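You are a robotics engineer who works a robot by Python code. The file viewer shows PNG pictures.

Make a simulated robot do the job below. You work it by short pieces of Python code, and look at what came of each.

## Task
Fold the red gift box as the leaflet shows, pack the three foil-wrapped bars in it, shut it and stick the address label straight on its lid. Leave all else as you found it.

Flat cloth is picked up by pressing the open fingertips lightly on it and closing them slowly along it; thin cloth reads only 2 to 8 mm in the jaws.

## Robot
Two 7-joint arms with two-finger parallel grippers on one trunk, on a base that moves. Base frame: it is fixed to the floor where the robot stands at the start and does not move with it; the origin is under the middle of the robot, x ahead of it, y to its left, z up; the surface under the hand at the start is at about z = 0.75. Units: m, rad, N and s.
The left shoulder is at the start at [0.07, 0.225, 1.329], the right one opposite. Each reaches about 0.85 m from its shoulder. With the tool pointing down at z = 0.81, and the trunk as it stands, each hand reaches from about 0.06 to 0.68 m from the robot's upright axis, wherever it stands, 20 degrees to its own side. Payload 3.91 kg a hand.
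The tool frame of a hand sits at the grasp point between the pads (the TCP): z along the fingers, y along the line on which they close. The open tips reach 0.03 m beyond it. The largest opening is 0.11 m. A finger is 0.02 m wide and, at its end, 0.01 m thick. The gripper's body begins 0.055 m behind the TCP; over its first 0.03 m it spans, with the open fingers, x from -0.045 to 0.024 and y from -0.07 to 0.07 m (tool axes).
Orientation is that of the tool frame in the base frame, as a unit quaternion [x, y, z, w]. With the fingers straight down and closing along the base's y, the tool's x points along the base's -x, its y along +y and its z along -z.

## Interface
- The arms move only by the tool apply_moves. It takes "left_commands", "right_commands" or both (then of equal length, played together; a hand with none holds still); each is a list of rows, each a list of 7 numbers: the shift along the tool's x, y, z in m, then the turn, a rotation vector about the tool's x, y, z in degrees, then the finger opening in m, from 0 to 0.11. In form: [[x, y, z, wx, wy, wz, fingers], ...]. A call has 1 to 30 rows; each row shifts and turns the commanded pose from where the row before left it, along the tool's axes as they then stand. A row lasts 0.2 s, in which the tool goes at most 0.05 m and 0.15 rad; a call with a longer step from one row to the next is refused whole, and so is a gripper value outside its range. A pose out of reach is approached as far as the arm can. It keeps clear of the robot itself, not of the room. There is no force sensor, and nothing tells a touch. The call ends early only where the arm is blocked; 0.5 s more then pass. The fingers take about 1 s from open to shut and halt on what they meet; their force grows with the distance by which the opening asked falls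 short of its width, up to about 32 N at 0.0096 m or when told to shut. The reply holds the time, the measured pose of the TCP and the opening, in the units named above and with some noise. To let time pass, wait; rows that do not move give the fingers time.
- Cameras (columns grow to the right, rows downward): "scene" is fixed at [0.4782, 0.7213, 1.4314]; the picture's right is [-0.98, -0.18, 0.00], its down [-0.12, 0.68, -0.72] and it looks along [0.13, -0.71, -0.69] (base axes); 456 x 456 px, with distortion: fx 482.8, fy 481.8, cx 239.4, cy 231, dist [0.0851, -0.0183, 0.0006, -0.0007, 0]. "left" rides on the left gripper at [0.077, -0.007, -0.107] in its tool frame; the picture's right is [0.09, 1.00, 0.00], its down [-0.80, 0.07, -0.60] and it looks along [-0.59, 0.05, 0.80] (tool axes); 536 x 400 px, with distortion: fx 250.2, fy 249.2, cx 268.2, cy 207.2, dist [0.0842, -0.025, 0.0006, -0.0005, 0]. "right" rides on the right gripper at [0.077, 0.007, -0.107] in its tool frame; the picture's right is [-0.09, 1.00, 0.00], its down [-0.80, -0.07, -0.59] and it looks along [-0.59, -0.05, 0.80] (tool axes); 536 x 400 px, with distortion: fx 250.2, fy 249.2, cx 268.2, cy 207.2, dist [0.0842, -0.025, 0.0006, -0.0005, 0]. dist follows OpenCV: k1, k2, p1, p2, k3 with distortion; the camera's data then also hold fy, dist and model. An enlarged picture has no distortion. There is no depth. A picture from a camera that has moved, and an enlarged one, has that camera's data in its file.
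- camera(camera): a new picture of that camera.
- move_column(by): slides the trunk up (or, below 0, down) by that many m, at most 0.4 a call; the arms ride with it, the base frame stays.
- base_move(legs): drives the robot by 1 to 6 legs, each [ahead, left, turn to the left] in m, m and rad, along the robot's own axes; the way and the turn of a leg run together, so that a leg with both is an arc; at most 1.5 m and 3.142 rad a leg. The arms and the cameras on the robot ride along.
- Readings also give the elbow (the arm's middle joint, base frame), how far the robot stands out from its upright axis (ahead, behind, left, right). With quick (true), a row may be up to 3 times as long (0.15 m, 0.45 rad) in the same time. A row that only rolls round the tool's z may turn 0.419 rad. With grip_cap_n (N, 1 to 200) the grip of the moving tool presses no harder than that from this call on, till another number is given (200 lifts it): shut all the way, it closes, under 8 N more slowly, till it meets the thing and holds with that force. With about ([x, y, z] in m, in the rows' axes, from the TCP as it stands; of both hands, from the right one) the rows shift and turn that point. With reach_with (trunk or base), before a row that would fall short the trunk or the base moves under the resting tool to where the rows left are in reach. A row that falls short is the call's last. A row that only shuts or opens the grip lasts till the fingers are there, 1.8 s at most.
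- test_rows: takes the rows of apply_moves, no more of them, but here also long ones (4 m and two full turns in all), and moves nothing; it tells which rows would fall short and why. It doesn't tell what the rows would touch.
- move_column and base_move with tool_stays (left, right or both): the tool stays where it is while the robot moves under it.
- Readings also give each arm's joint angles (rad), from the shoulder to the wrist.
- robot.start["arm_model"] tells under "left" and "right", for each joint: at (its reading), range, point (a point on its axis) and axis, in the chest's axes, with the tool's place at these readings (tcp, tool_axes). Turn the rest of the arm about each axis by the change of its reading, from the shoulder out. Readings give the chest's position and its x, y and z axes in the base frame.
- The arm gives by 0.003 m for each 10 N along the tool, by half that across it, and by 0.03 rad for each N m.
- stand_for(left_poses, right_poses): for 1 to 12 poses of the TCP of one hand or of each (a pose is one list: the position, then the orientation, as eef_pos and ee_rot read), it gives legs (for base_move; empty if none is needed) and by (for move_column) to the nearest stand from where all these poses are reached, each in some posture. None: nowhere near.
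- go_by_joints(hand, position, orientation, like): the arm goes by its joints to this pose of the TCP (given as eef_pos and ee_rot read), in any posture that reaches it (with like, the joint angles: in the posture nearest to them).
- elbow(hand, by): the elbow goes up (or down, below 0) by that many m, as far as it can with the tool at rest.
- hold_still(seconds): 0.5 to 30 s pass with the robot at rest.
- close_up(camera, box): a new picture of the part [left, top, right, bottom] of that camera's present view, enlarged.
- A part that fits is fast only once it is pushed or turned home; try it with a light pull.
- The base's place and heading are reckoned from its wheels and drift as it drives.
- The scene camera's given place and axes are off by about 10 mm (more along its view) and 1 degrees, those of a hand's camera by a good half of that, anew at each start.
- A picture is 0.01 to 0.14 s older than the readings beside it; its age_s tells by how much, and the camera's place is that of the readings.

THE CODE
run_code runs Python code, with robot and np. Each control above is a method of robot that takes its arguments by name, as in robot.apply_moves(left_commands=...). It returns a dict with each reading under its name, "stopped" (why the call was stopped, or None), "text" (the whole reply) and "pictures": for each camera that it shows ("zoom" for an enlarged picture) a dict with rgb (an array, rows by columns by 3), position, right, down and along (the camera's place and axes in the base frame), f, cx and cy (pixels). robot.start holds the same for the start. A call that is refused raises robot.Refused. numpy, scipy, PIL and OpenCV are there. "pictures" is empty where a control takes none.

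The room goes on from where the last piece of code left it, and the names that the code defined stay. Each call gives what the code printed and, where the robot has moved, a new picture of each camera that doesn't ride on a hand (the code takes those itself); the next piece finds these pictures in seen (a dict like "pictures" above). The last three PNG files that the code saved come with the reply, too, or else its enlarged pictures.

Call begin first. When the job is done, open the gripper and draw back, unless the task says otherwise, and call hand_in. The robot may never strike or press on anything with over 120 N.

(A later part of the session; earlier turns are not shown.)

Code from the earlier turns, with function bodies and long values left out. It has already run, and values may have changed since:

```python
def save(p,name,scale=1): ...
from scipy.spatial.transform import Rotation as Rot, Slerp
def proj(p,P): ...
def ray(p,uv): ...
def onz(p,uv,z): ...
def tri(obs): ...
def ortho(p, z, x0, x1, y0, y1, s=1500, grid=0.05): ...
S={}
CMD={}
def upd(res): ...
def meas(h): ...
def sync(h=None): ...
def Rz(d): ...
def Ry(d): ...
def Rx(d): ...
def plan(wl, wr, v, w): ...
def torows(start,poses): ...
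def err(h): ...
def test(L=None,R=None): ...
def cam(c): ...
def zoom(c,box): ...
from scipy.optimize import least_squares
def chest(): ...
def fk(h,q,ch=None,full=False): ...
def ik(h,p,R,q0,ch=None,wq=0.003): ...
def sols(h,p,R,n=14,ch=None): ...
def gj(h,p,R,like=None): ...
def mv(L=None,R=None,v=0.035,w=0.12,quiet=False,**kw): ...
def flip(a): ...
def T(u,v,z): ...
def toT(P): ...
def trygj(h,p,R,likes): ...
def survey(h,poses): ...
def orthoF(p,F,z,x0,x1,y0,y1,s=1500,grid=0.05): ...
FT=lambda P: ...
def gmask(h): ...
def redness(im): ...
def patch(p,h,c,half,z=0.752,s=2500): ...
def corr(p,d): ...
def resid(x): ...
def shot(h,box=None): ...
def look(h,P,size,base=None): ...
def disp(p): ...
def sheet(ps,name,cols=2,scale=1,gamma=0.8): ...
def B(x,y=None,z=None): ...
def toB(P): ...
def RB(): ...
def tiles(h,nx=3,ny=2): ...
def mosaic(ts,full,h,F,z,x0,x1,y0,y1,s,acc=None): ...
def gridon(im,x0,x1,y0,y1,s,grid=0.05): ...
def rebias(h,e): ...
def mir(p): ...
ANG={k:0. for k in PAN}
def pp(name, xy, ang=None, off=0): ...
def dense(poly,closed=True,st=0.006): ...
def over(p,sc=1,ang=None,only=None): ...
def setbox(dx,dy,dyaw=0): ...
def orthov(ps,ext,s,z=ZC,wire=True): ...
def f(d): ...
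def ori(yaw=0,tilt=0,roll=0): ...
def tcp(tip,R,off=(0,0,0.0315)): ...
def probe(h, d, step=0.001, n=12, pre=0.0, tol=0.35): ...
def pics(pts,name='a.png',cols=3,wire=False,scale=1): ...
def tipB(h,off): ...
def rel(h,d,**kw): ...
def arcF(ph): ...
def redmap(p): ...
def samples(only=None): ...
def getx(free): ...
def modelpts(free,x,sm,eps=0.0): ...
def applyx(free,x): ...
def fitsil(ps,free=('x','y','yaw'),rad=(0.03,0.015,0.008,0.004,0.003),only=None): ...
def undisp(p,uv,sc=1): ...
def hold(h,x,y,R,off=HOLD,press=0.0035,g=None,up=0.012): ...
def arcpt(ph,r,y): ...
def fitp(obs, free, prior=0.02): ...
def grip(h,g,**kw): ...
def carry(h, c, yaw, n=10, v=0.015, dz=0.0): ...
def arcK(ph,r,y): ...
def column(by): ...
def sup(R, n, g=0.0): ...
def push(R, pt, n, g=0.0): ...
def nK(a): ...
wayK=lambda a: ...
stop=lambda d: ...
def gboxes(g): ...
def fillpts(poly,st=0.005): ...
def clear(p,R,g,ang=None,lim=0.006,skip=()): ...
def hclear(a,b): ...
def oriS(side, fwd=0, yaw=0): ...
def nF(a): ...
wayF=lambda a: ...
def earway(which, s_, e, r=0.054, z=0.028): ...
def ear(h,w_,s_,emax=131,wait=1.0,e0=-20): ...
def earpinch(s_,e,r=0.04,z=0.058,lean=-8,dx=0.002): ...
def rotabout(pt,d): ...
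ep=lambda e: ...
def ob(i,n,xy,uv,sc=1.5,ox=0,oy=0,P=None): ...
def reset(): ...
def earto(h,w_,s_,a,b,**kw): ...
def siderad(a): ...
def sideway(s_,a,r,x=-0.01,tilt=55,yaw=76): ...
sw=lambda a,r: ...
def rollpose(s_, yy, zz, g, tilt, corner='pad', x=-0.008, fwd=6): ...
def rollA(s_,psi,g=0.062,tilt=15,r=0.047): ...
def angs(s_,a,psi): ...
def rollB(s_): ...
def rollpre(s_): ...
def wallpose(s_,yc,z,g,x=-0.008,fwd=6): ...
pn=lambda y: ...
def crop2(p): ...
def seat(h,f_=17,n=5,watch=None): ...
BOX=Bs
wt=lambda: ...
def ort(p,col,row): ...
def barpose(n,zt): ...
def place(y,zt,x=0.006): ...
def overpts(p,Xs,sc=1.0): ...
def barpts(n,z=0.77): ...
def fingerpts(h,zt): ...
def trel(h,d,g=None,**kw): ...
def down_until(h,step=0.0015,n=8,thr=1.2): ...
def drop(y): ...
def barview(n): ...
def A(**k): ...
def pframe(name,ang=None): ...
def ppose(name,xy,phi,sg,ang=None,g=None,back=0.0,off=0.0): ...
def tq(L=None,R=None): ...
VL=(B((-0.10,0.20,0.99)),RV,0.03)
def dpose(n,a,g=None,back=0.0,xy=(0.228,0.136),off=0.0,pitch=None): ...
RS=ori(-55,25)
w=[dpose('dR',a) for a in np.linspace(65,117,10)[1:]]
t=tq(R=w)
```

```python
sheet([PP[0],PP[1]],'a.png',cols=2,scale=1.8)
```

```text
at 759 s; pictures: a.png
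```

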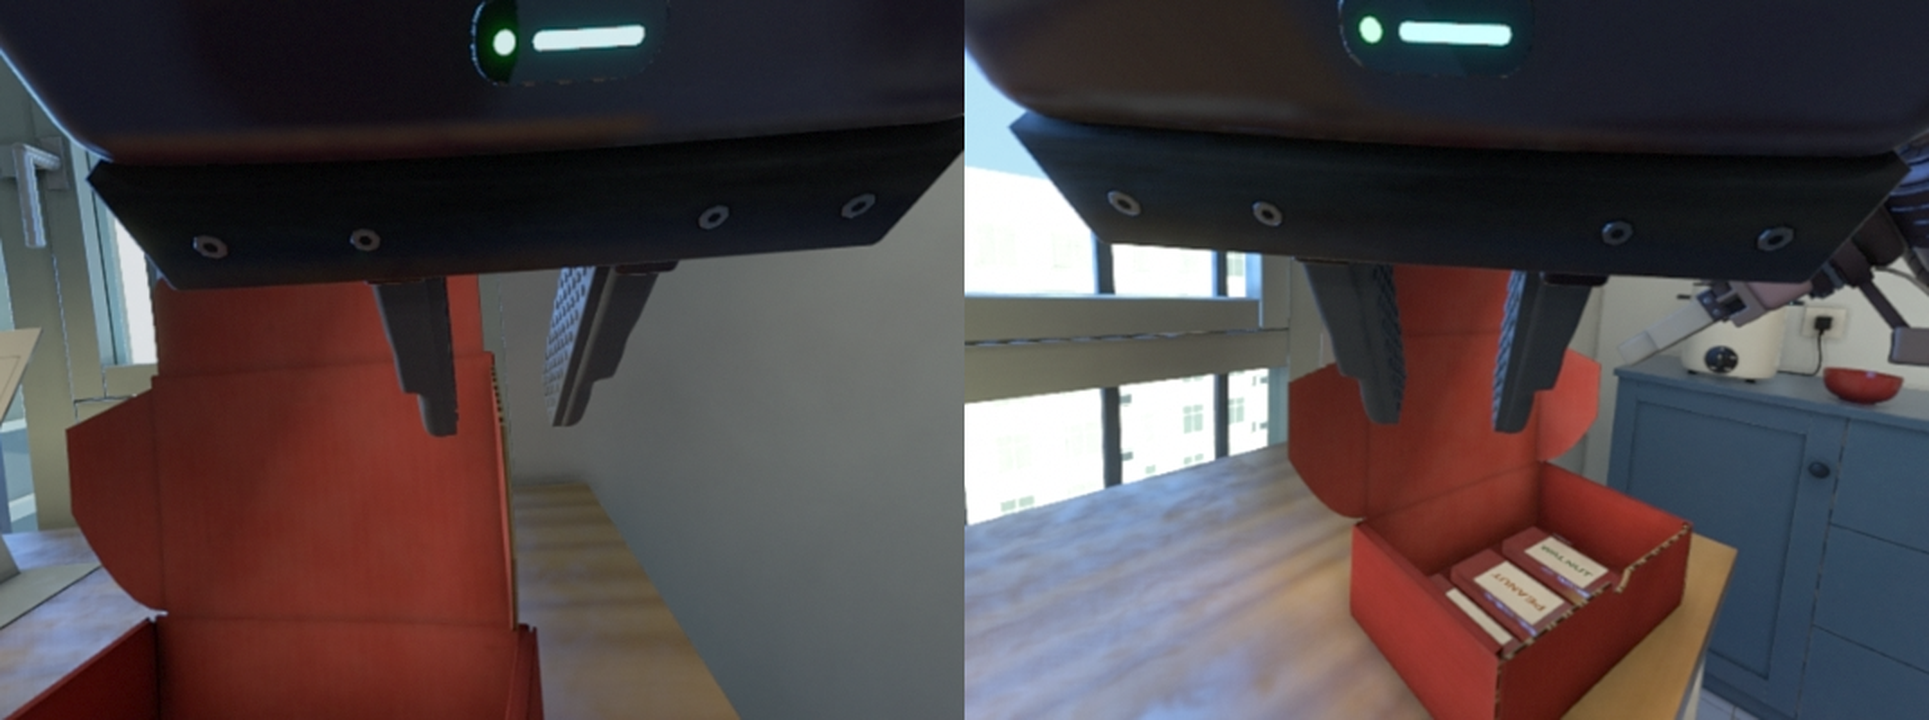

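```python
o=[ob(0,'lid',(0.2883,0.1048),(152,377),1.8),ob(0,'lid',(0.2883,-0.1048),(492,352),1.8),ob(0,'dL',(0.2591,0.1662),(66,430),1.8),ob(0,'dL',(0.2077,0.1662),(72,524),1.8),ob(0,'lid',(0.1439,0.1048),(164,614),1.8),ob(0,'lid',(0.1439,-0.1048),(518,627),1.8),ob(0,'dR',(0.2591,-0.1662),(507,420),1.8)]
o+=[ob(1,n,xy,uv,1.8,965) for n,xy,uv in [('dL',(0.2591,0.1662),(1288,383)),('dL',(0.2077,0.1662),(1289,459)),('dR',(0.2591,-0.1662),(1599,367)),('dR',(0.2077,-0.1662),(1597,418)),('base',(0.0742,0.116),(1350,612)),('F',(-0.1444,0.1118),(1503,658)),('F',(-0.1444,-0.1118),(1690,524))]]
fitp(o,['x','y','yaw','K','lid','dR','dL'])
print(BOX,toT(np.r_[BOX['c'],0]))
RS2=ori(55,25)
wr=[(push(RS2,(-0.045,-0.15,0.88),(0,1,0)),RS2,0.0),(push(RS2,(-0.045,-0.135,0.795),(0,1,0)),RS2,0.0),(push(RS2,(-0.045,-0.1164,0.795),(0,1,0)),RS2,0.0)]
for q in wr: print(clear(*q,lim=0.02))
print(tq(R=wr))
w=[dpose('dL',0,0.04,back=0.07)]+[dpose('dL',a,0.003) for a in (0,40,60,80,100,110,117)]
print(tq(L=w))
for q in w[:3]: print(toT(q[0]),toT(q[0]+q[1].apply([0.106,0,-0.094])),toT(q[0]+q[1].apply([0,0,-0.2])))
```

```text
fitp {'x': 8.3, 'y': 0.8, 'yaw': -1.6, 'K': 89.0, 'lid': -2.4, 'dR': 76.5, 'dL': 2.6} res [-1.4 -0.2  0.3 -1.1  0.5 -0.4  1.7  5.7 -0.7 -1.9  3.6 -0.3 -0.  -3.6 -0.6  1.2 -0.1  1.8  0.1  3.   0.5  2.8  0.2  2.  -2.   1.8 -0.7 -0.6]
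{'c': array([ 0.4511, -0.2633]), 'yaw': np.float64(-27.60797686085868)} [ 0.5062 -0.1288  0.    ]
{}
{}
{'f+|eFR': 2.8, 'f-|eFR': 7.6, 'f+|oR': 2.6, 'f-|oR': 7.6, 'f+|sR': 7.2, 'f-|sR': 15.1, 'f+|iR': 8.3, 'f-|iR': 13.9}
right hand would fall short: row 1 (row 1: joint 4 at its end (1 is at the shoulder); short by 0.071 m and 0.75 rad; another posture of the arm reaches the last pose; with reach_with the robot looks for a place from which the rows are in reach)
every row is in reach
[0.6325 0.069  0.9633] [0.6583 0.2044 0.9304] [0.6722 0.2281 1.0778]
[0.6186 0.0133 0.9232] [0.6444 0.1487 0.8903] [0.6583 0.1724 1.0377]
[0.5802 0.0076 0.9254] [0.5129 0.1292 0.8978] [0.5091 0.1503 1.0462]
at 759 s; pictures: scene
```

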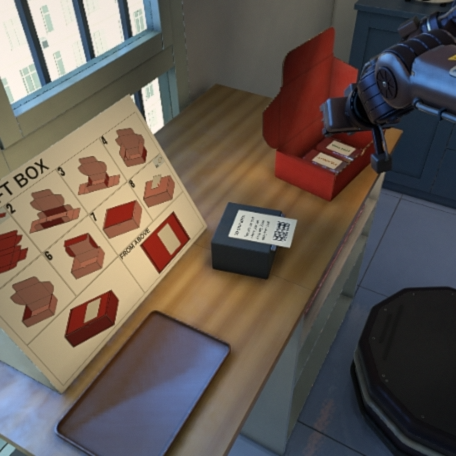

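```python
s=shot('scene')
X=tri([(s,(130,97)),(PP[0],undisp(PP[0],[(42,329)],1.8)[0])]); print(X, toT(X[0] if isinstance(X,tuple) else X))
column(0.07)
for yw,tl in [(55,25),(70,25),(80,35),(30,20)]:
    RS2=ori(yw,tl)
    wr=[(push(RS2,(-0.045,-0.15,0.88),(0,1,0)),RS2,0.0),(push(RS2,(-0.045,-0.135,0.795),(0,1,0)),RS2,0.0),(push(RS2,(-0.045,-0.1164,0.795),(0,1,0)),RS2,0.0)]
    print(yw,tl,tq(R=wr),hclear(wr[-1],dpose('dL',117,0.003)))
print(tq(L=w))
```

```text
(array([ 0.8251, -0.0374,  1.01  ]), [array([-0.1, -1.1]), array([ 0.6, -1. ])]) [0.8034 0.1915 1.01  ]
['chest position: [0.034, -0.1275, 1.3038]']
55 25 right hand would fall short: row 1, 2 (row 1: joint 3, 7 at its end (1 is at the shoulder); short by 0.075 m and 0.733 rad; another posture of the arm reaches the last pose; with reach_with the robot looks for a place from which the rows are in reach) (0.066, 'wrist2|wrist2')
70 25 right hand would fall short: row 1, 2, 3 (row 1: joint 3, 7 at its end (1 is at the shoulder); short by 0.076 m and 0.977 rad; another posture of the arm reaches the last pose; with reach_with the robot looks for a place from which the rows are in reach) (0.081, 'wrist2|wrist2')
80 35 right hand would fall short: row 1, 2, 3 (row 1: joint 3, 7 at its end (1 is at the shoulder); short by 0.082 m and 1.1 rad; another posture of the arm reaches the last pose; with reach_with the robot looks for a place from which the rows are in reach) (0.123, 'wrist2|wrist2')
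30 20 every row is in reach (0.04, 'wrist2|wrist2')
every row is in reach
at 763 s; pictures: scene
```

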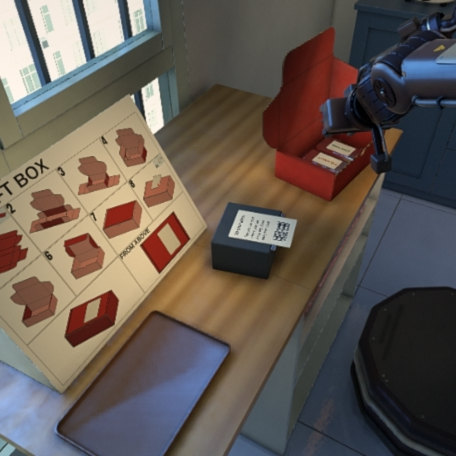

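```python
print(S['right_joint angles'],S['right_elbow'])
RS2=ori(55,25)
w0=[dpose('dR',50,0.0,back=0.12),dpose('dR',25,0.0,back=0.11)]
wr=[(push(RS2,(-0.045,-0.19,0.90),(0,1,0)),RS2,0.0),(push(RS2,(-0.045,-0.135,0.795),(0,1,0)),RS2,0.0),(push(RS2,(-0.045,-0.1164,0.795),(0,1,0)),RS2,0.0)]
print(tq(R=w0)); print(tq(R=w0+wr))
```

```text
[1.611, 0.642, -2.276, 2.365, -0.916, -1.333, 3.023] [0.2288, -0.5927, 1.3018]
right hand would fall short: row 1, 2 (row 1: joint 3, 7 at its end (1 is at the shoulder); short by 0.074 m and 0.419 rad; another posture of the arm reaches the last pose; with reach_with the robot looks for a place from which the rows are in reach)
right hand would fall short: row 1, 2, 3, 4, 5 (row 1: joint 3, 7 at its end (1 is at the shoulder); short by 0.074 m and 0.419 rad; another posture of the arm reaches the last pose; with reach_with the robot looks for a place from which the rows are in reach)
at 763 s; pictures: scene
```

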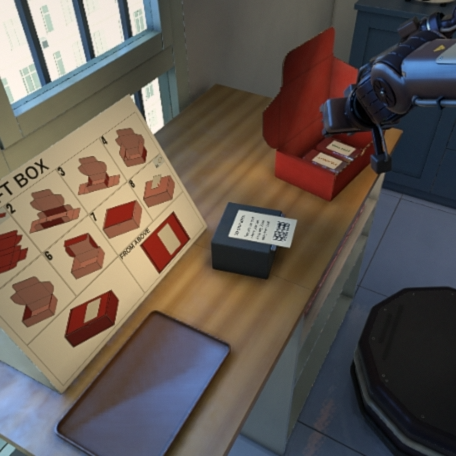

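```python
p0,R0,_=CMD['right']
for d in [(-0.03,-0.06,0.03),(0,-0.08,0.0),(0,-0.1,0.05),(-0.02,-0.12,0)]:
    for dy in (0,30):
        print(d,dy,tq(R=(p0+RB().apply(d),Rz(dy)*R0))[:120])
```

```text
(-0.03, -0.06, 0.03) 0 right hand would fall short: row 1 (row 1: joint 3, 4, 7 at its end (1 is at the shoulder); short by 0.026 m and 0.0 rad
(-0.03, -0.06, 0.03) 30 right hand would fall short: row 1 (row 1: joint 3, 7 at its end (1 is at the shoulder); short by 0.065 m and 0.454 rad;
(0, -0.08, 0.0) 0 right hand would fall short: row 1 (row 1: joint 3, 7 at its end (1 is at the shoulder); short by 0.052 m and 0.017 rad;
(0, -0.08, 0.0) 30 right hand would fall short: row 1 (row 1: joint 3, 7 at its end (1 is at the shoulder); short by 0.073 m and 0.471 rad;
(0, -0.1, 0.05) 0 right hand would fall short: row 1 (row 1: joint 3, 7 at its end (1 is at the shoulder); short by 0.076 m and 0.0 rad; t
(0, -0.1, 0.05) 30 right hand would fall short: row 1 (row 1: joint 3, 7 at its end (1 is at the shoulder); short by 0.101 m and 0.471 rad;
(-0.02, -0.12, 0) 0 right hand would fall short: row 1 (row 1: joint 3, 7 at its end (1 is at the shoulder); short by 0.093 m and 0.0 rad; a
(-0.02, -0.12, 0) 30 right hand would fall short: row 1 (row 1: joint 3, 7 at its end (1 is at the shoulder); short by 0.111 m and 0.471 rad;
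at 763 s; pictures: scene
```

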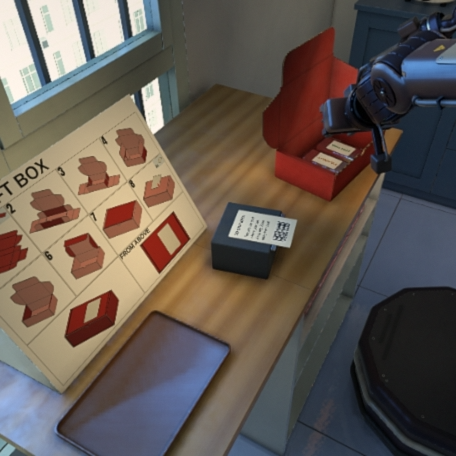

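```python
def FK(h,q,allpts=False):
    M=robot.start['arm_model'][h]; Rr=Rot.identity(); t=np.zeros(3); pts=[]
    for i in range(7):
        P=np.array(M['point'][i]); a=np.array(M['axis'][i]); a=a/np.linalg.norm(a)
        pts.append(Rr.apply(P)+t)
        r=Rot.from_rotvec(a*(q[i]-M['at'][i])); t=t+Rr.apply(P-r.apply(P)); Rr=Rr*r
    C=Rot.from_matrix(np.array(S['chest axes']).T); c=np.array(S['chest position'])
    p=c+C.apply(Rr.apply(M['tcp'])+t); R=C*Rr*Rot.from_matrix(np.array(M['tool_axes']).T)
    return (p,R,c+C.apply(np.array(pts))) if allpts else (p,R)
for h in ('left','right'):
    p,R=FK(h,S[h+'_joint angles']); print((p-meas(h)[0])*1000,np.degrees((R*meas(h)[1].inv()).magnitude()))
def IK(h,p,R,q0,wq=0.02):
    rg=np.array(robot.start['arm_model'][h]['range']); q0=np.clip(q0,rg[:,0]+0.06,rg[:,1]-0.06)
    def f(q):
        a,b=FK(h,q); return np.r_[(a-p)*10,(b*R.inv()).as_rotvec()*2,(q-q0)*wq]
    s=least_squares(f,q0,bounds=(rg[:,0]+0.05,rg[:,1]-0.05)); return np.round(s.x,2),round(float(np.linalg.norm(s.fun[:6])),3)
def stopR(yw,tl):
    R=ori(yw,tl); return [(push(R,(-0.045,-0.15,0.89),(0,1,0)),R,0.0),(push(R,(-0.045,-0.135,0.795),(0,1,0)),R,0.0),(push(R,(-0.045,-0.1164,0.795),(0,1,0)),R,0.0)]
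a=stopR(30,20); b=stopR(55,25)
print(tq(R=[a[0],b[0]]+b[1:]))
print(tq(R=[a[0],a[1]]+b[1:]))
print(IK('right',*b[2][:2],[1.742,1.47,-2.124,1.984,-0.454,0.456,1.082]))
print(IK('right',*b[2][:2],S['right_joint angles']))
```

```text
[-3.7119  2.2718  2.1273] 0.25971793400684373
[-3.3283  2.1093  2.2544] 0.3662203778125822
every row is in reach
every row is in reach
(array([ 1.26,  0.94, -2.19,  2.01, -0.31, -0.52,  1.48]), 0.0)
(array([ 1.51,  0.77, -2.52,  2.01, -0.16, -0.49,  1.66]), 0.001)
at 763 s; pictures: scene
```

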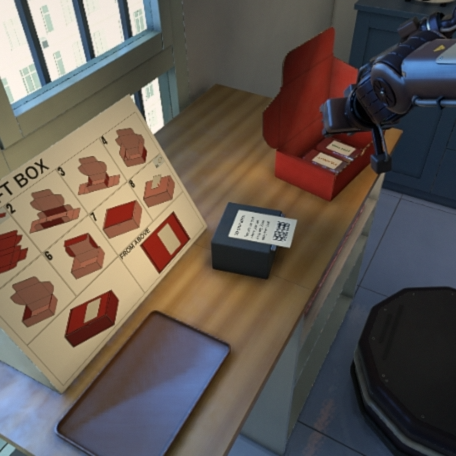

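```python
def pclear(h,ws,lim=0.01,skip=(),ang=None):
    P=plan(ws if h=='left' else None,ws if h=='right' else None,0.01,0.06)[h]; out={}
    for p,R,g in P:
        for k,v in clear(p,R,max(g,0),ang,lim,skip).items(): out[k]=min(out.get(k,1e3),v)
    return out
w=[a[0],b[0],b[1]]
c=pclear('right',w,0.015); print(c)
if not c or min(c.values())>8:
    mv(R=w); mv(R=b[2],v=0.008)
    print(S['right_joint angles'])
    q=dpose('dL',ANG['dL'],0.04,back=0.065)
    print(pclear('left',[q],0.03),tq(L=q))
    mv(L=q)
pics([('left',(0.09,0.13,0.9),250),('right',(0,0,0),None),('scene',(0.03,0,0.88),200)],cols=3,wire=True,scale=1.2)
```

```text
{}
right at [ 0.3337 -0.3823  0.8226] err mm [ 3.1 -2.1 -0.9] deg [-0.2 -0.1 -0.5] grip 0.0 t 767.1
right at [ 0.3407 -0.3659  0.8229] err mm [ 1.5 -2.1 -0.6] deg [-0.3 -0.1 -0.4] grip 0.0 t 768.0
[1.229, 0.951, -2.157, 2.014, -0.309, -0.541, 1.473]
{'f+|dL': 24.0} every row is in reach
left at [ 0.62   -0.1105  0.9594] err mm [-0.5 -1.2 -1.3] deg [0.1 0.2 0.1] grip 0.0399 t 770.9
at 771 s; pictures: scene, a.png
```

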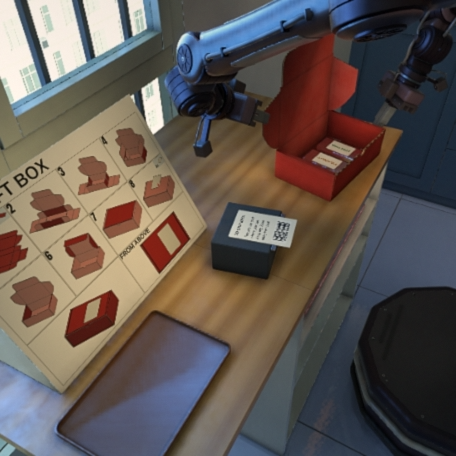

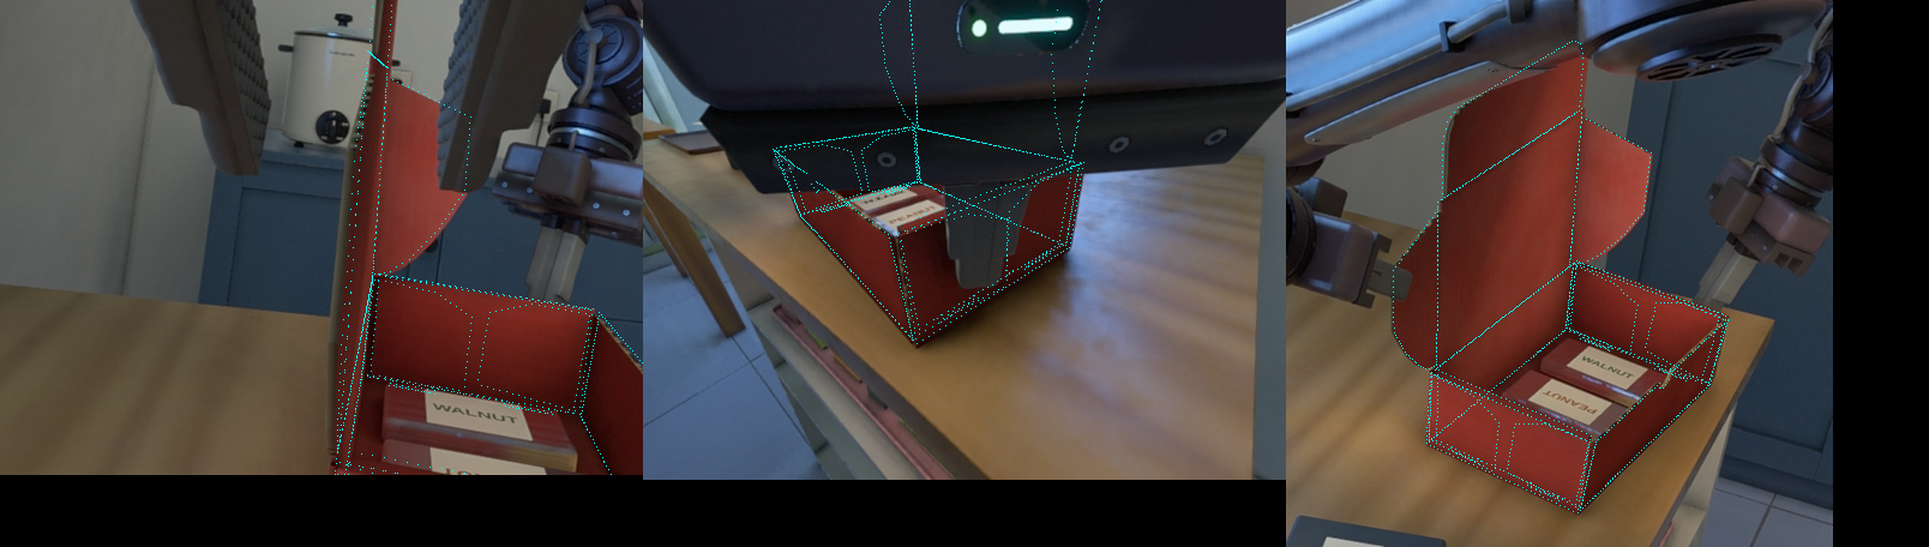

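```python
a0=1.0
mv(L=[dpose('dL',a0,0.03,back=0.05),dpose('dL',a0,0.03)],v=0.015,quiet=True)
grip('left',0.0,grip_cap_n=12)
w=[dpose('dL',a) for a in np.linspace(a0,65,12)[1:]]
mv(L=w,w=0.11)
ANG['dL']=65
print(tq(L=[dpose('dL',a) for a in np.linspace(65,117,10)[1:]]))
pics([('left',(0.09,0.13,0.9),None),('right',(0,0,0),None),('scene',(0.03,0,0.88),200)],cols=3,wire=True,scale=1.2)
```

```text
left at [ 0.597  -0.1559  0.9232] err mm [-0.5  1.4 -0.1] deg [ 0.   0.1 -0. ] grip 0.0024 t 774.7
left at [ 0.536  -0.1629  0.927 ] err mm [-1.4  0.1  0.7] deg [-0.1 -0.1  0.3] grip 0.0027 t 777.3
every row is in reach
at 777 s; pictures: scene, a.png
```

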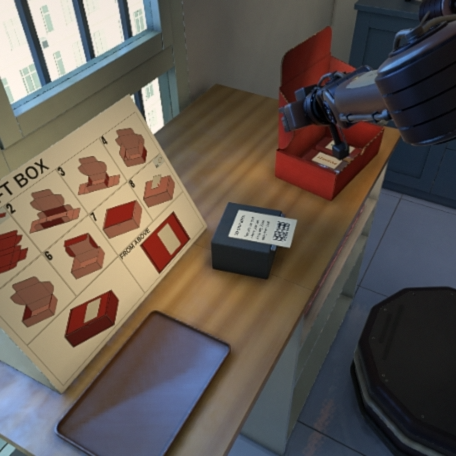

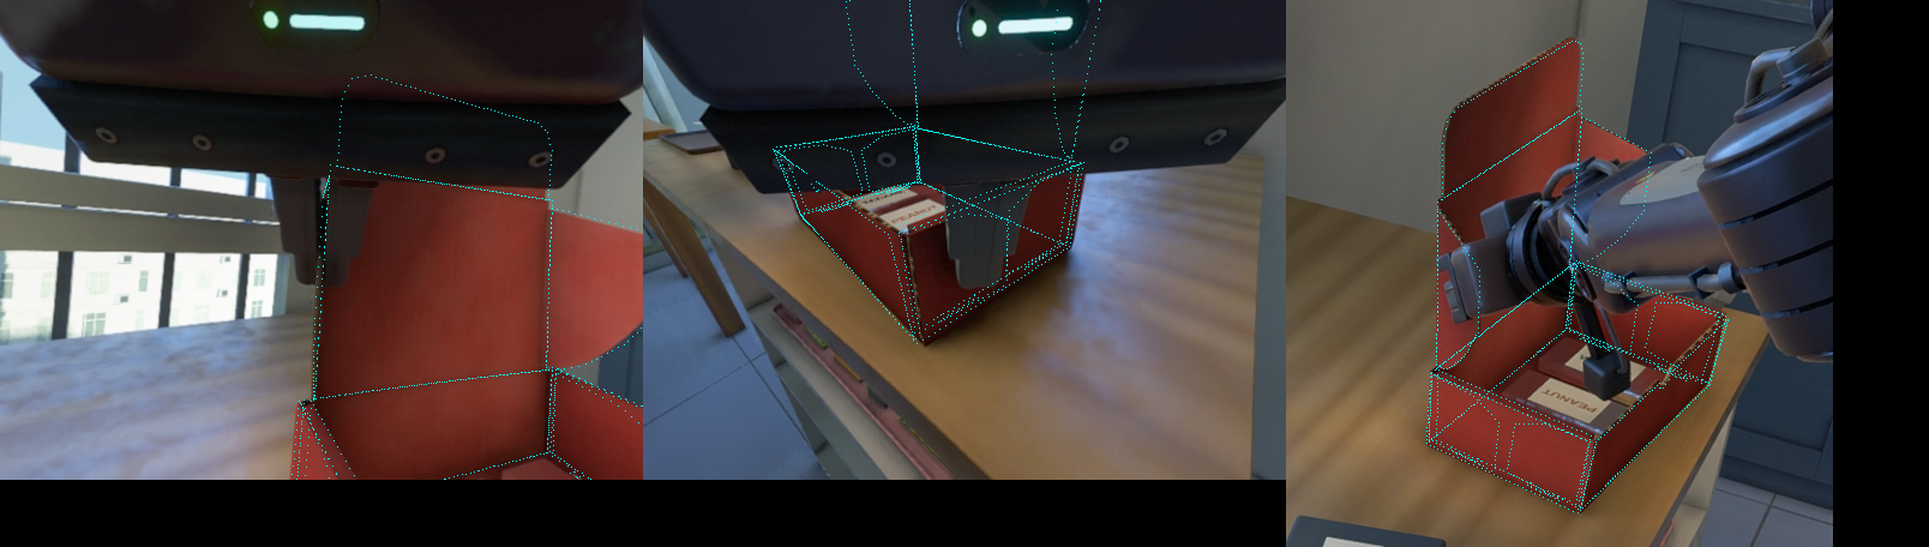

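```python
ok=mv(L=[dpose('dL',a) for a in np.linspace(65,117,10)[1:]],w=0.11)
print(S['left_joint angles'])
upd(robot.hold_still(seconds=2))
if ok:
    mv(L=[dpose('dL',a) for a in np.linspace(117,78,8)[1:]],w=0.11)
    grip('left',0.03,grip_cap_n=200,quiet=True)
    ANG['dL']=76
    w=[dpose('dL',78,0.03,back=0.05),VL]
    print(tq(L=w),pclear('left',w))
    mv(L=w[0],v=0.02)
print(S['left_joint angles'])
pics([('left',(0.09,0.13,0.9),None),('right',(0,0,0),None),('scene',(0.03,0,0.88),200)],cols=3,wire=True,scale=1.2)
```

```text
left at [ 0.5143 -0.2067  0.9262] err mm [-0.8  0.9 -0. ] deg [-0.1 -0.1  0.2] grip 0.0027 t 779.5
[0.946, 0.513, -1.772, 1.855, 0.304, -1.567, 1.599]
left at [ 0.5277 -0.1717  0.9275] err mm [-0.5  0.2  1. ] deg [-0.1 -0.1  0.3] grip 0.0027 t 783.4
every row is in reach {}
left at [ 0.4997 -0.1468  0.9579] err mm [ 1.5 -0.2  0.4] deg [-0.   0.2  0.1] grip 0.0305 t 785.8
[1.066, 1.087, -1.838, 2.203, 0.093, -0.782, 1.361]
at 786 s; pictures: scene, a.png
```

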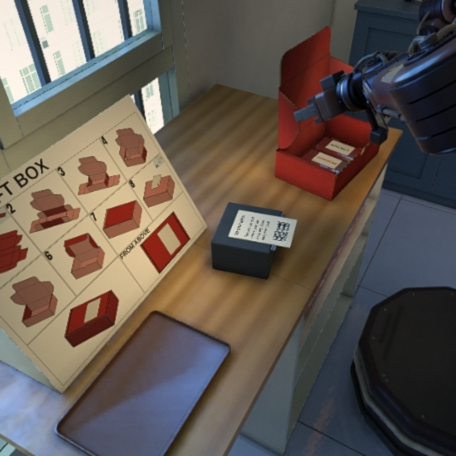

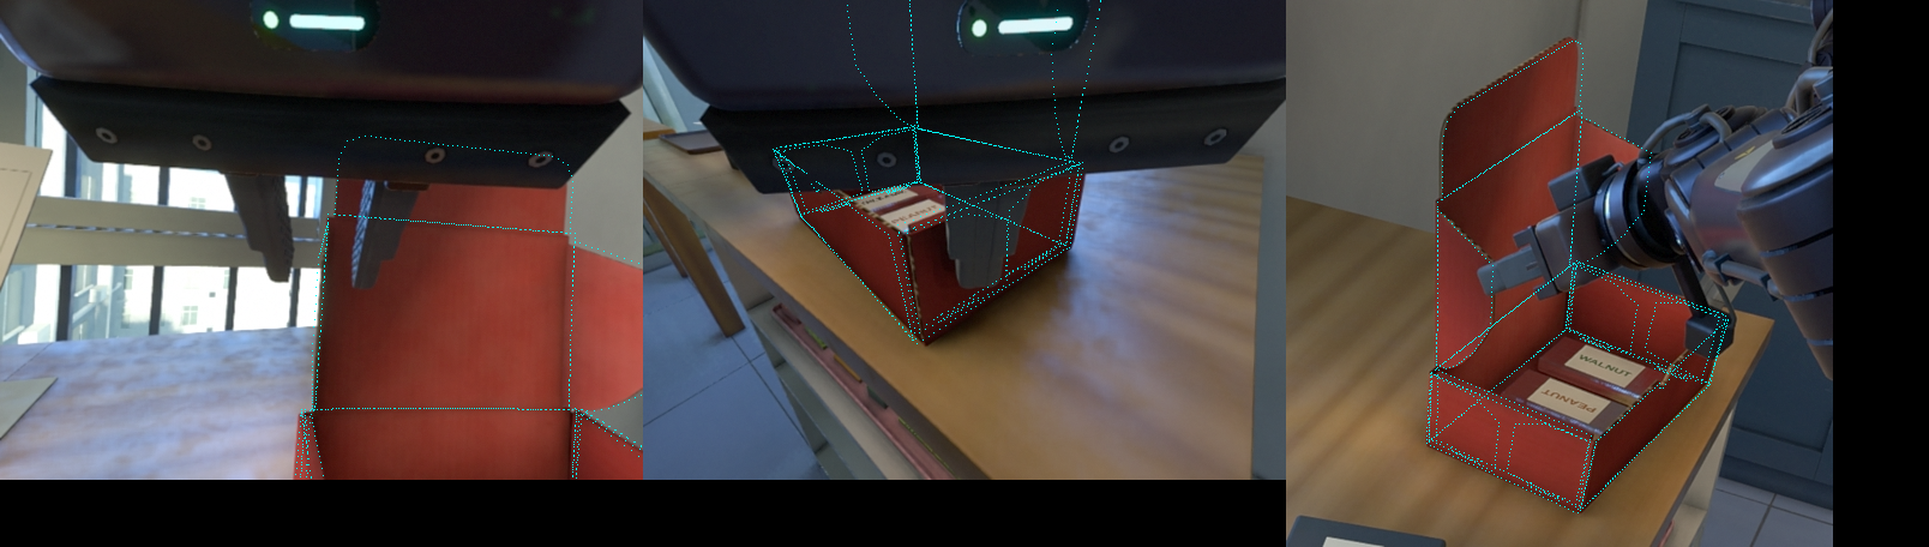

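```python
mv(L=VL,quiet=True)
def tpose(t,l,sg,phi=105,g=None,back=0.0,xy=(0.330,-0.074)): return ppose('tuck',xy,phi,sg,A(tuck=t,lid=l),g,back)
l0=ANG['lid']
path=[(t,l0+20*min(1,t/45)) for t in np.linspace(0,100,11)]
ret=[b[1],(push(RS2,(-0.045,-0.21,0.90),(0,1,0)),RS2,0.03)]
for phi in (90,110,125):
  for sg in (1,-1):
    w=[tpose(0,l0,sg,phi,0.04,0.07)]+[tpose(t,l,sg,phi,0.003) for t,l in path]
    c={}
    for (t,l),q in zip(path,w[1:]):
        for k,v in clear(*q,dict(tuck=t,lid=l),0.01,('tuck',)).items(): c[k]=min(c.get(k,99),v)
    print(phi,sg,np.round(RB().inv().apply(w[0][1].apply([1,0,0])),1),c,tq(R=ret+w)[:170])
```

```text
90 1 [-0.1  0.  -1. ] {'f+|dR': -3.3} every row is in reach
90 -1 [ 0.1 -0.   1. ] {'f-|dR': -3.3} right hand would fall short: row 3, 4, 5 (row 3: joint 5, 7 at its end (1 is at the shoulder); short by 0.013 m and 0.227 rad; another posture of the arm reaches the last
110 1 [-0.1 -0.3 -0.9] {'f+|dR': -1.0} every row is in reach
110 -1 [0.1 0.3 0.9] {'f-|dR': -1.0} right hand would fall short: row 3, 4, 5, 6 (row 3: joint 5, 7 at its end (1 is at the shoulder); short by 0.042 m and 0.593 rad; another posture of the arm reaches the l
125 1 [-0.  -0.6 -0.8] {'f+|dR': 1.3} every row is in reach
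125 -1 [0.  0.6 0.8] {'f-|dR': 1.3} right hand would fall short: row 3, 4, 5, 6, 7 (row 3: joint 5, 7 at its end (1 is at the shoulder); short by 0.067 m and 0.855 rad; another posture of the arm reaches th
at 787 s; pictures: scene
```

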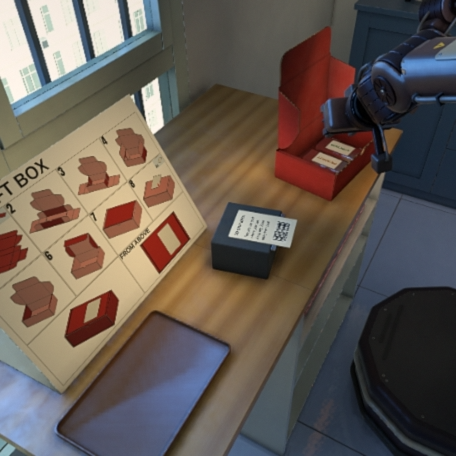

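```python
PH=130; XY=(0.329,-0.072)
path=[(t,l0+18*min(1,t/45)) for t in np.linspace(0,93,14)]
w=[tpose(0,l0,1,PH,0.04,0.07,XY)]+[tpose(t,l,1,PH,0.003,0,XY) for t,l in path]
c={}
for (t,l),q in zip(path,w[1:]):
    for k,v in clear(*q,dict(tuck=t,lid=l),0.03,('tuck',)).items(): c[k]=min(c.get(k,99),v)
print(c,tq(R=ret+w)[:200])
mid2=(B((0.03,-0.25,1.0)),ori(75,45),0.04)
print(pclear('right',ret+[mid2,w[0]],0.025),tq(R=ret+[mid2]+w))
mv(R=ret+[mid2,w[0]])
pics([('right',(0.09,-0.1,0.98),None),('left',(0,0,0),None),('scene',(0.03,0,0.92),200)],cols=3,wire=True,scale=1.2)
```

```text
{'f+|dR': 10.6, 'f-|dR': 26.6} every row is in reach
{'f+|eFR': 11.5, 'f-|eFR': 16.4, 'f+|oR': 11.2, 'f-|oR': 16.8, 'f+|sR': 16.3, 'f-|sR': 23.8, 'f+|iR': 17.5, 'f-|iR': 23.1} every row is in reach
right at [ 0.4619 -0.439   1.0733] err mm [ 0.1 -1.1  2.2] deg [ 0.1 -0.3 -0.6] grip 0.0397 t 791.5
at 792 s; pictures: scene, a.png
```

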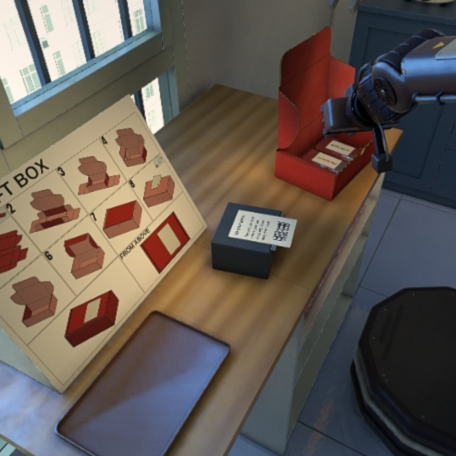

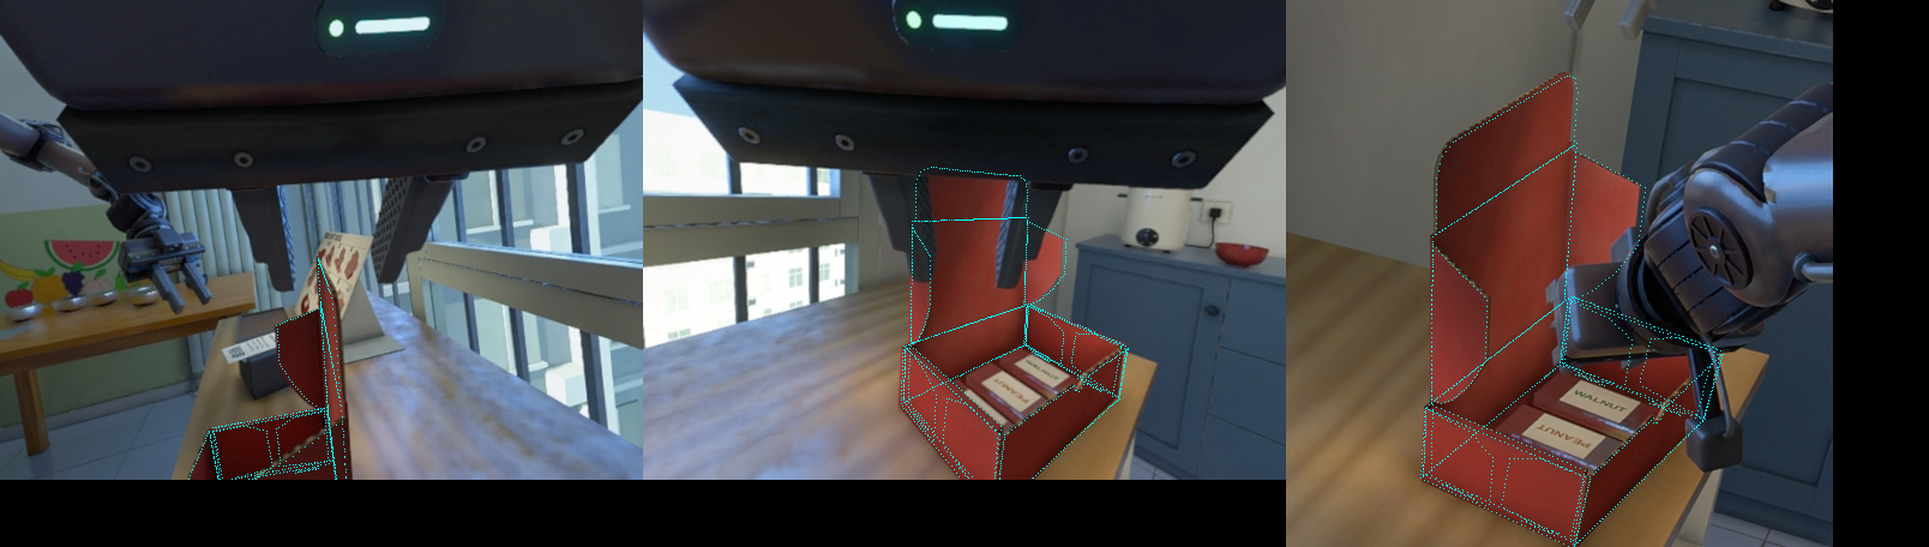

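```python
setbox(0.0022,-0.0012,1.2)
mv(R=[tpose(0,l0,1,PH,0.03,0.05,XY),tpose(0,l0,1,PH,0.03,0.0,XY)],v=0.015,quiet=True)
pics([('right',(0.09,-0.1,0.98),None)],name='b.png',cols=1,wire=True,scale=1.3)
grip('right',0.0,grip_cap_n=14)
mv(R=[tpose(t,l,1,PH,None,0,XY) for t,l in path[1:8]],w=0.1,v=0.015)
ANG['tuck'],ANG['lid']=path[7]
pics([('right',(0.09,-0.1,0.98),None),('left',(0,0,0),None),('scene',(0.03,0,0.92),200)],cols=3,wire=True,scale=1.2)
```

```text
right at [ 0.4887 -0.3925  1.0262] err mm [ 0.4 -2.   0. ] deg [-0.  -0.1 -0.3] grip 0.0026 t 795.1
right at [ 0.3949 -0.3455  0.9885] err mm [-0.5 -1.1  1.4] deg [ 0.1  0.1 -0.5] grip 0.0026 t 798.2
at 798 s; pictures: scene, b.png, a.png
```

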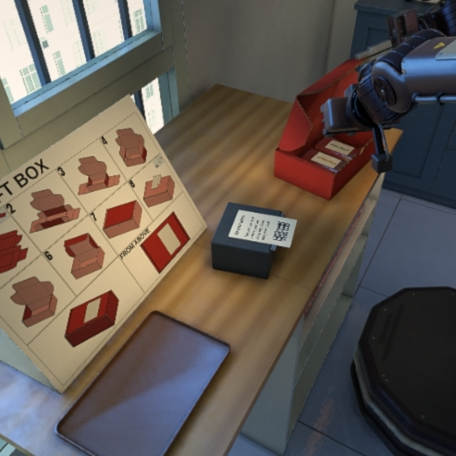

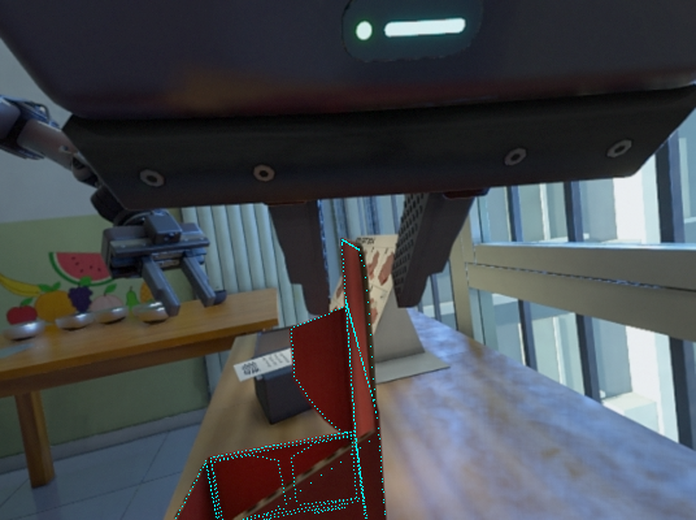

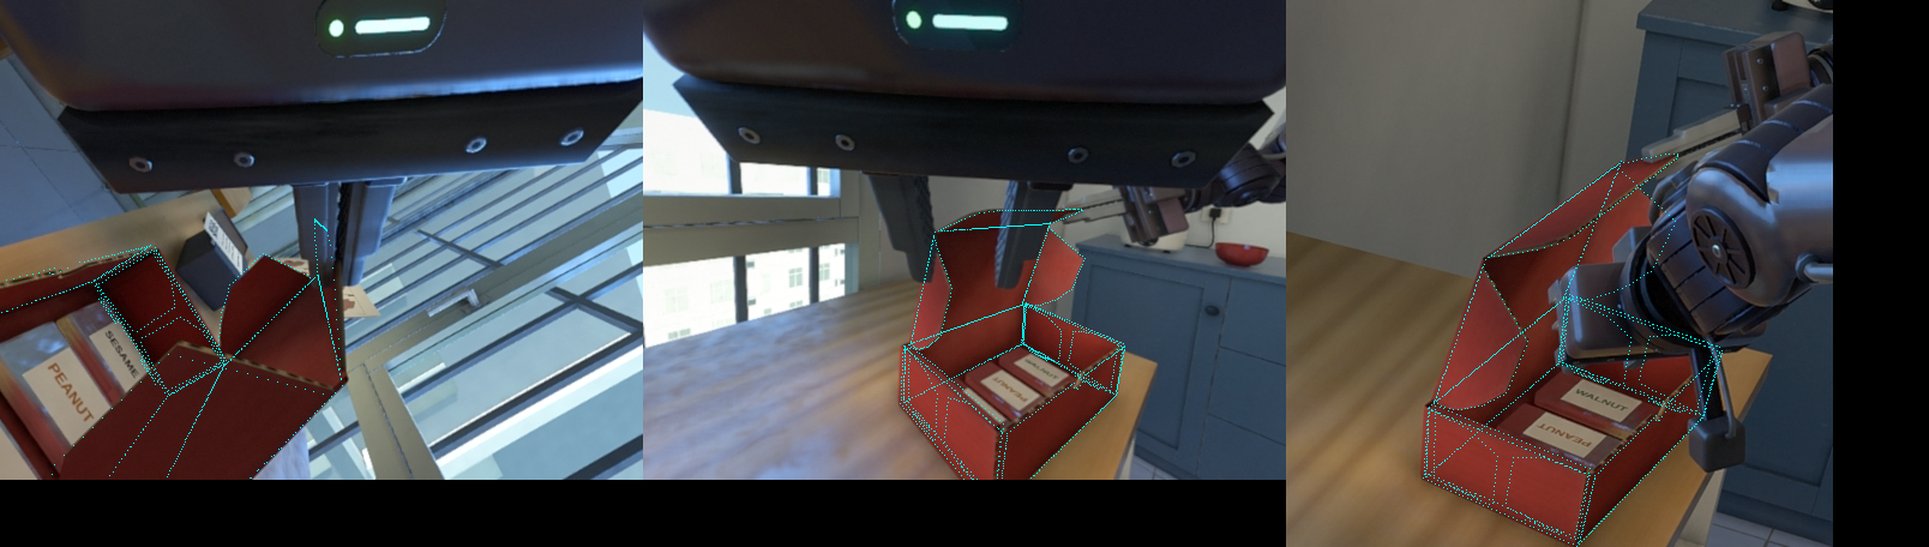

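```python
mv(R=[tpose(t,l,1,PH,None,0,XY) for t,l in path[8:]],w=0.1,v=0.015)
ANG['tuck'],ANG['lid']=path[-1]
pics([('right',(0.09,-0.1,0.98),None),('left',(0,0,0),None),('scene',(0.03,0,0.92),200)],cols=3,wire=True,scale=1.2)
l1=ANG['lid']
mv(R=[tpose(t,l1,1,PH,None,0,XY) for t in np.linspace(93,58,7)[1:]],w=0.1,v=0.015)
ANG['tuck']=58
w=[tpose(58,l,1,PH,0.003,0,XY) for l in (25,35,45,55,60)]
print(tq(R=w))
for l,q in zip((25,35,45,55,60),w): print(l,clear(*q,dict(lid=l),0.03,('tuck',)))
```

```text
right at [ 0.3917 -0.3433  0.9437] err mm [-1.  -0.3  1.1] deg [-0.2 -0.5 -0.6] grip 0.0023 t 801.0
right at [ 0.3923 -0.3437  0.9797] err mm [-0.4 -0.7  0.5] deg [-0.4 -0.6 -0.7] grip 0.002 t 803.8
every row is in reach
25 {}
35 {}
45 {}
55 {}
60 {}
at 804 s; pictures: scene, a.png
```

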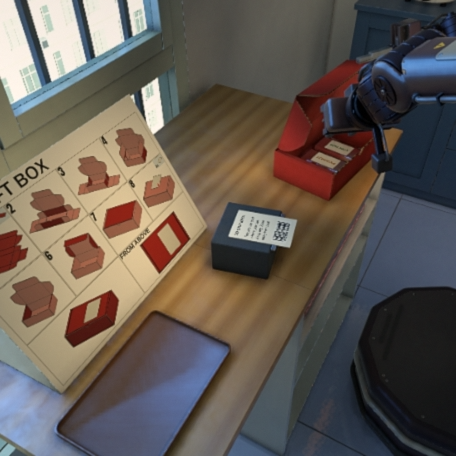

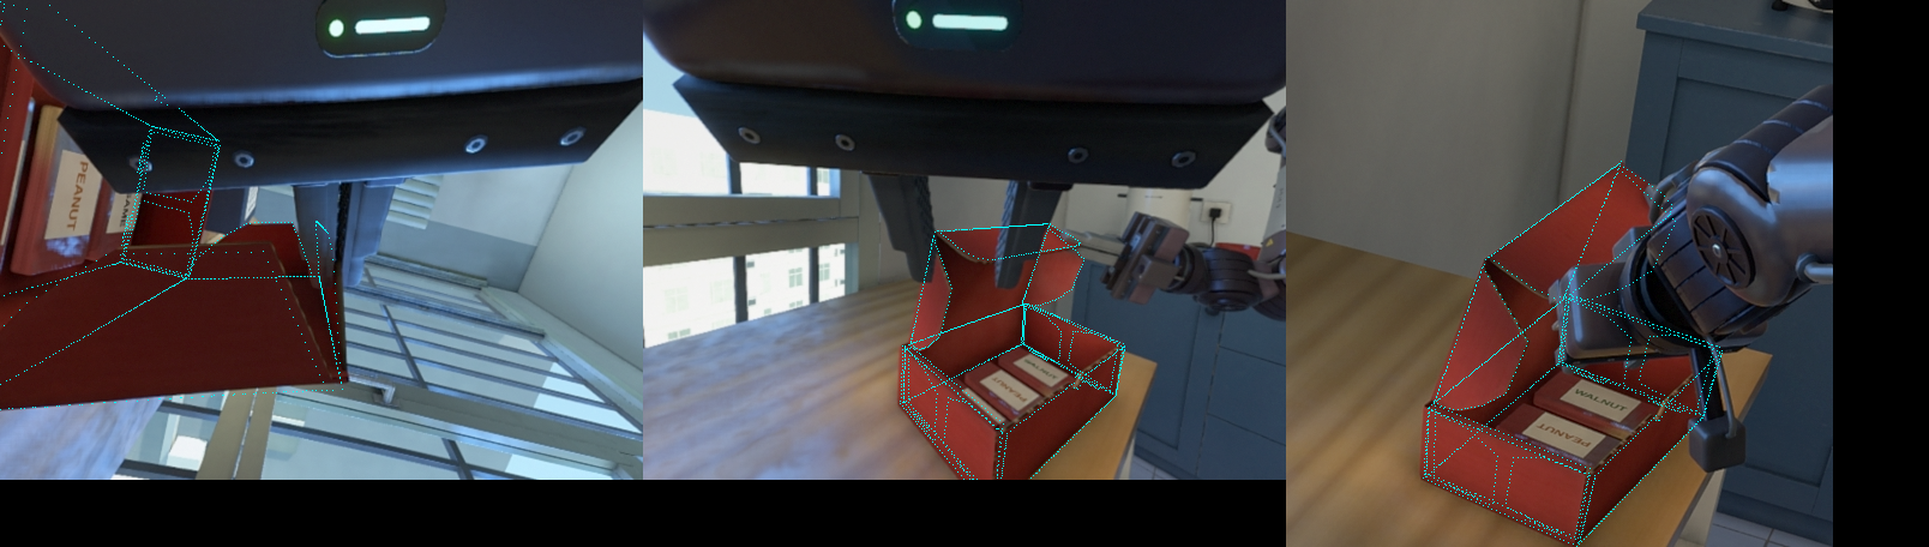

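```python
VL2=(B((-0.125,0.125,0.90)),ori(-20,40),0.06)
print(tq(L=VL2),pclear('left',[VL2],0.03),hclear(VL2,w[-1]))
mv(L=VL2,quiet=True)
mv(R=[tpose(58,l,1,PH,None,0,XY) for l in np.linspace(l1,32,6)[1:]],w=0.06,v=0.008)
ANG['lid']=32
pics([('left',(0,0,0),None),('left',(0.05,0.105,0.84),140),('left',(0.05,-0.105,0.84),110),('scene',(0.03,0.1,0.84),90)],cols=2,wire=False,scale=1.4)
```

```text
every row is in reach {} (0.144, 'f-|f-')
right at [ 0.3607 -0.3271  0.9523] err mm [ 4.5 -2.2  6.2] deg [-0.3 -1.5 -0.5] grip 0.0029 t 807.4
at 807 s; pictures: scene, a.png
```

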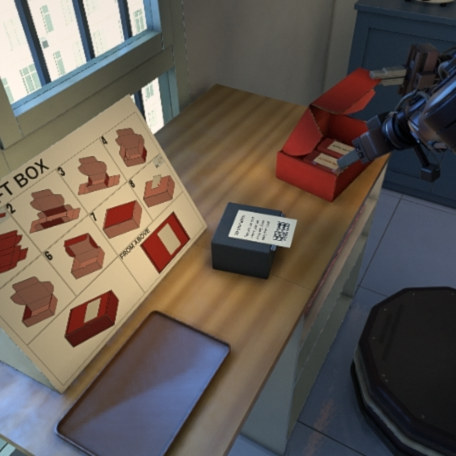

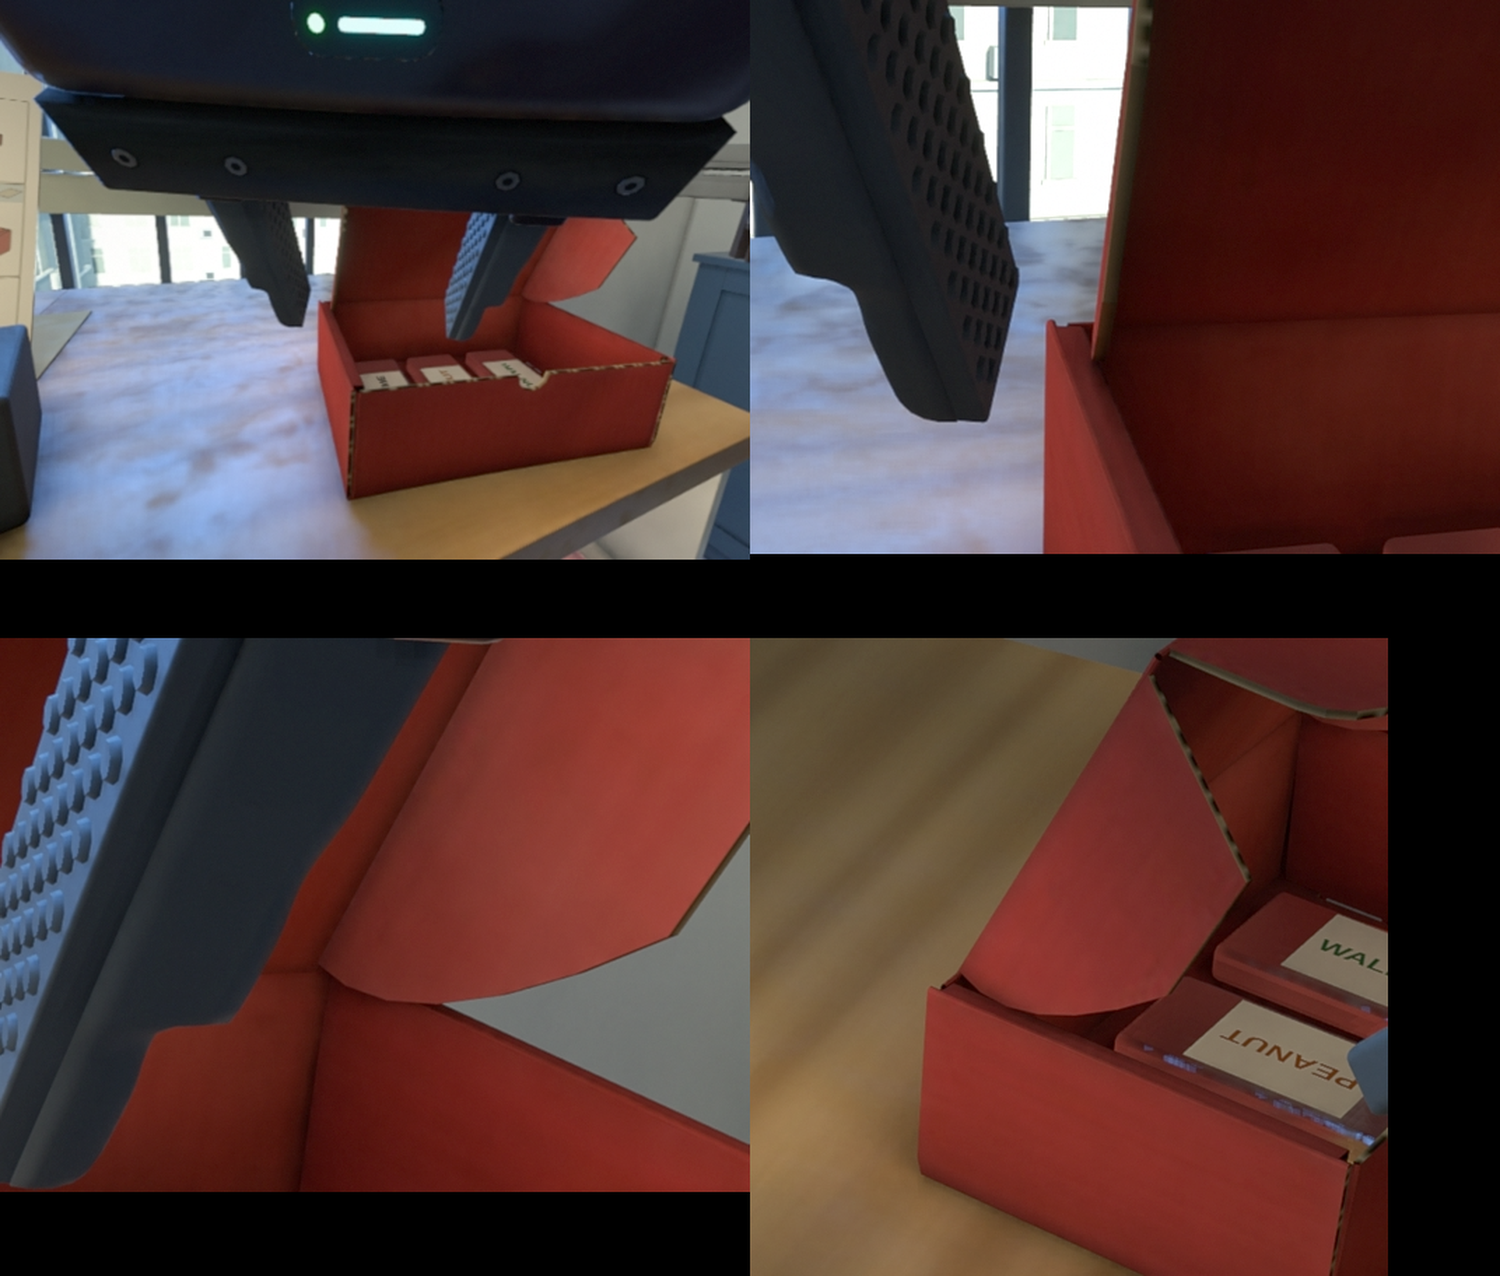

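```python
mv(R=[tpose(58,l,1,PH,None,0,XY) for l in np.linspace(32,14,6)[1:]],w=0.06,v=0.008)
ANG['lid']=14
pics([('left',(0,0,0),None),('left',(0.05,0.105,0.84),140),('right',(0.05,-0.105,0.84),None),('scene',(0.03,0,0.88),180)],cols=2,wire=True,scale=1.4)
```

```text
right at [ 0.3968 -0.3455  0.9839] err mm [ 0.1 -0.5  2.1] deg [-0.1 -1.1 -0.5] grip 0.0026 t 809.7
at 810 s; pictures: scene, a.png
```

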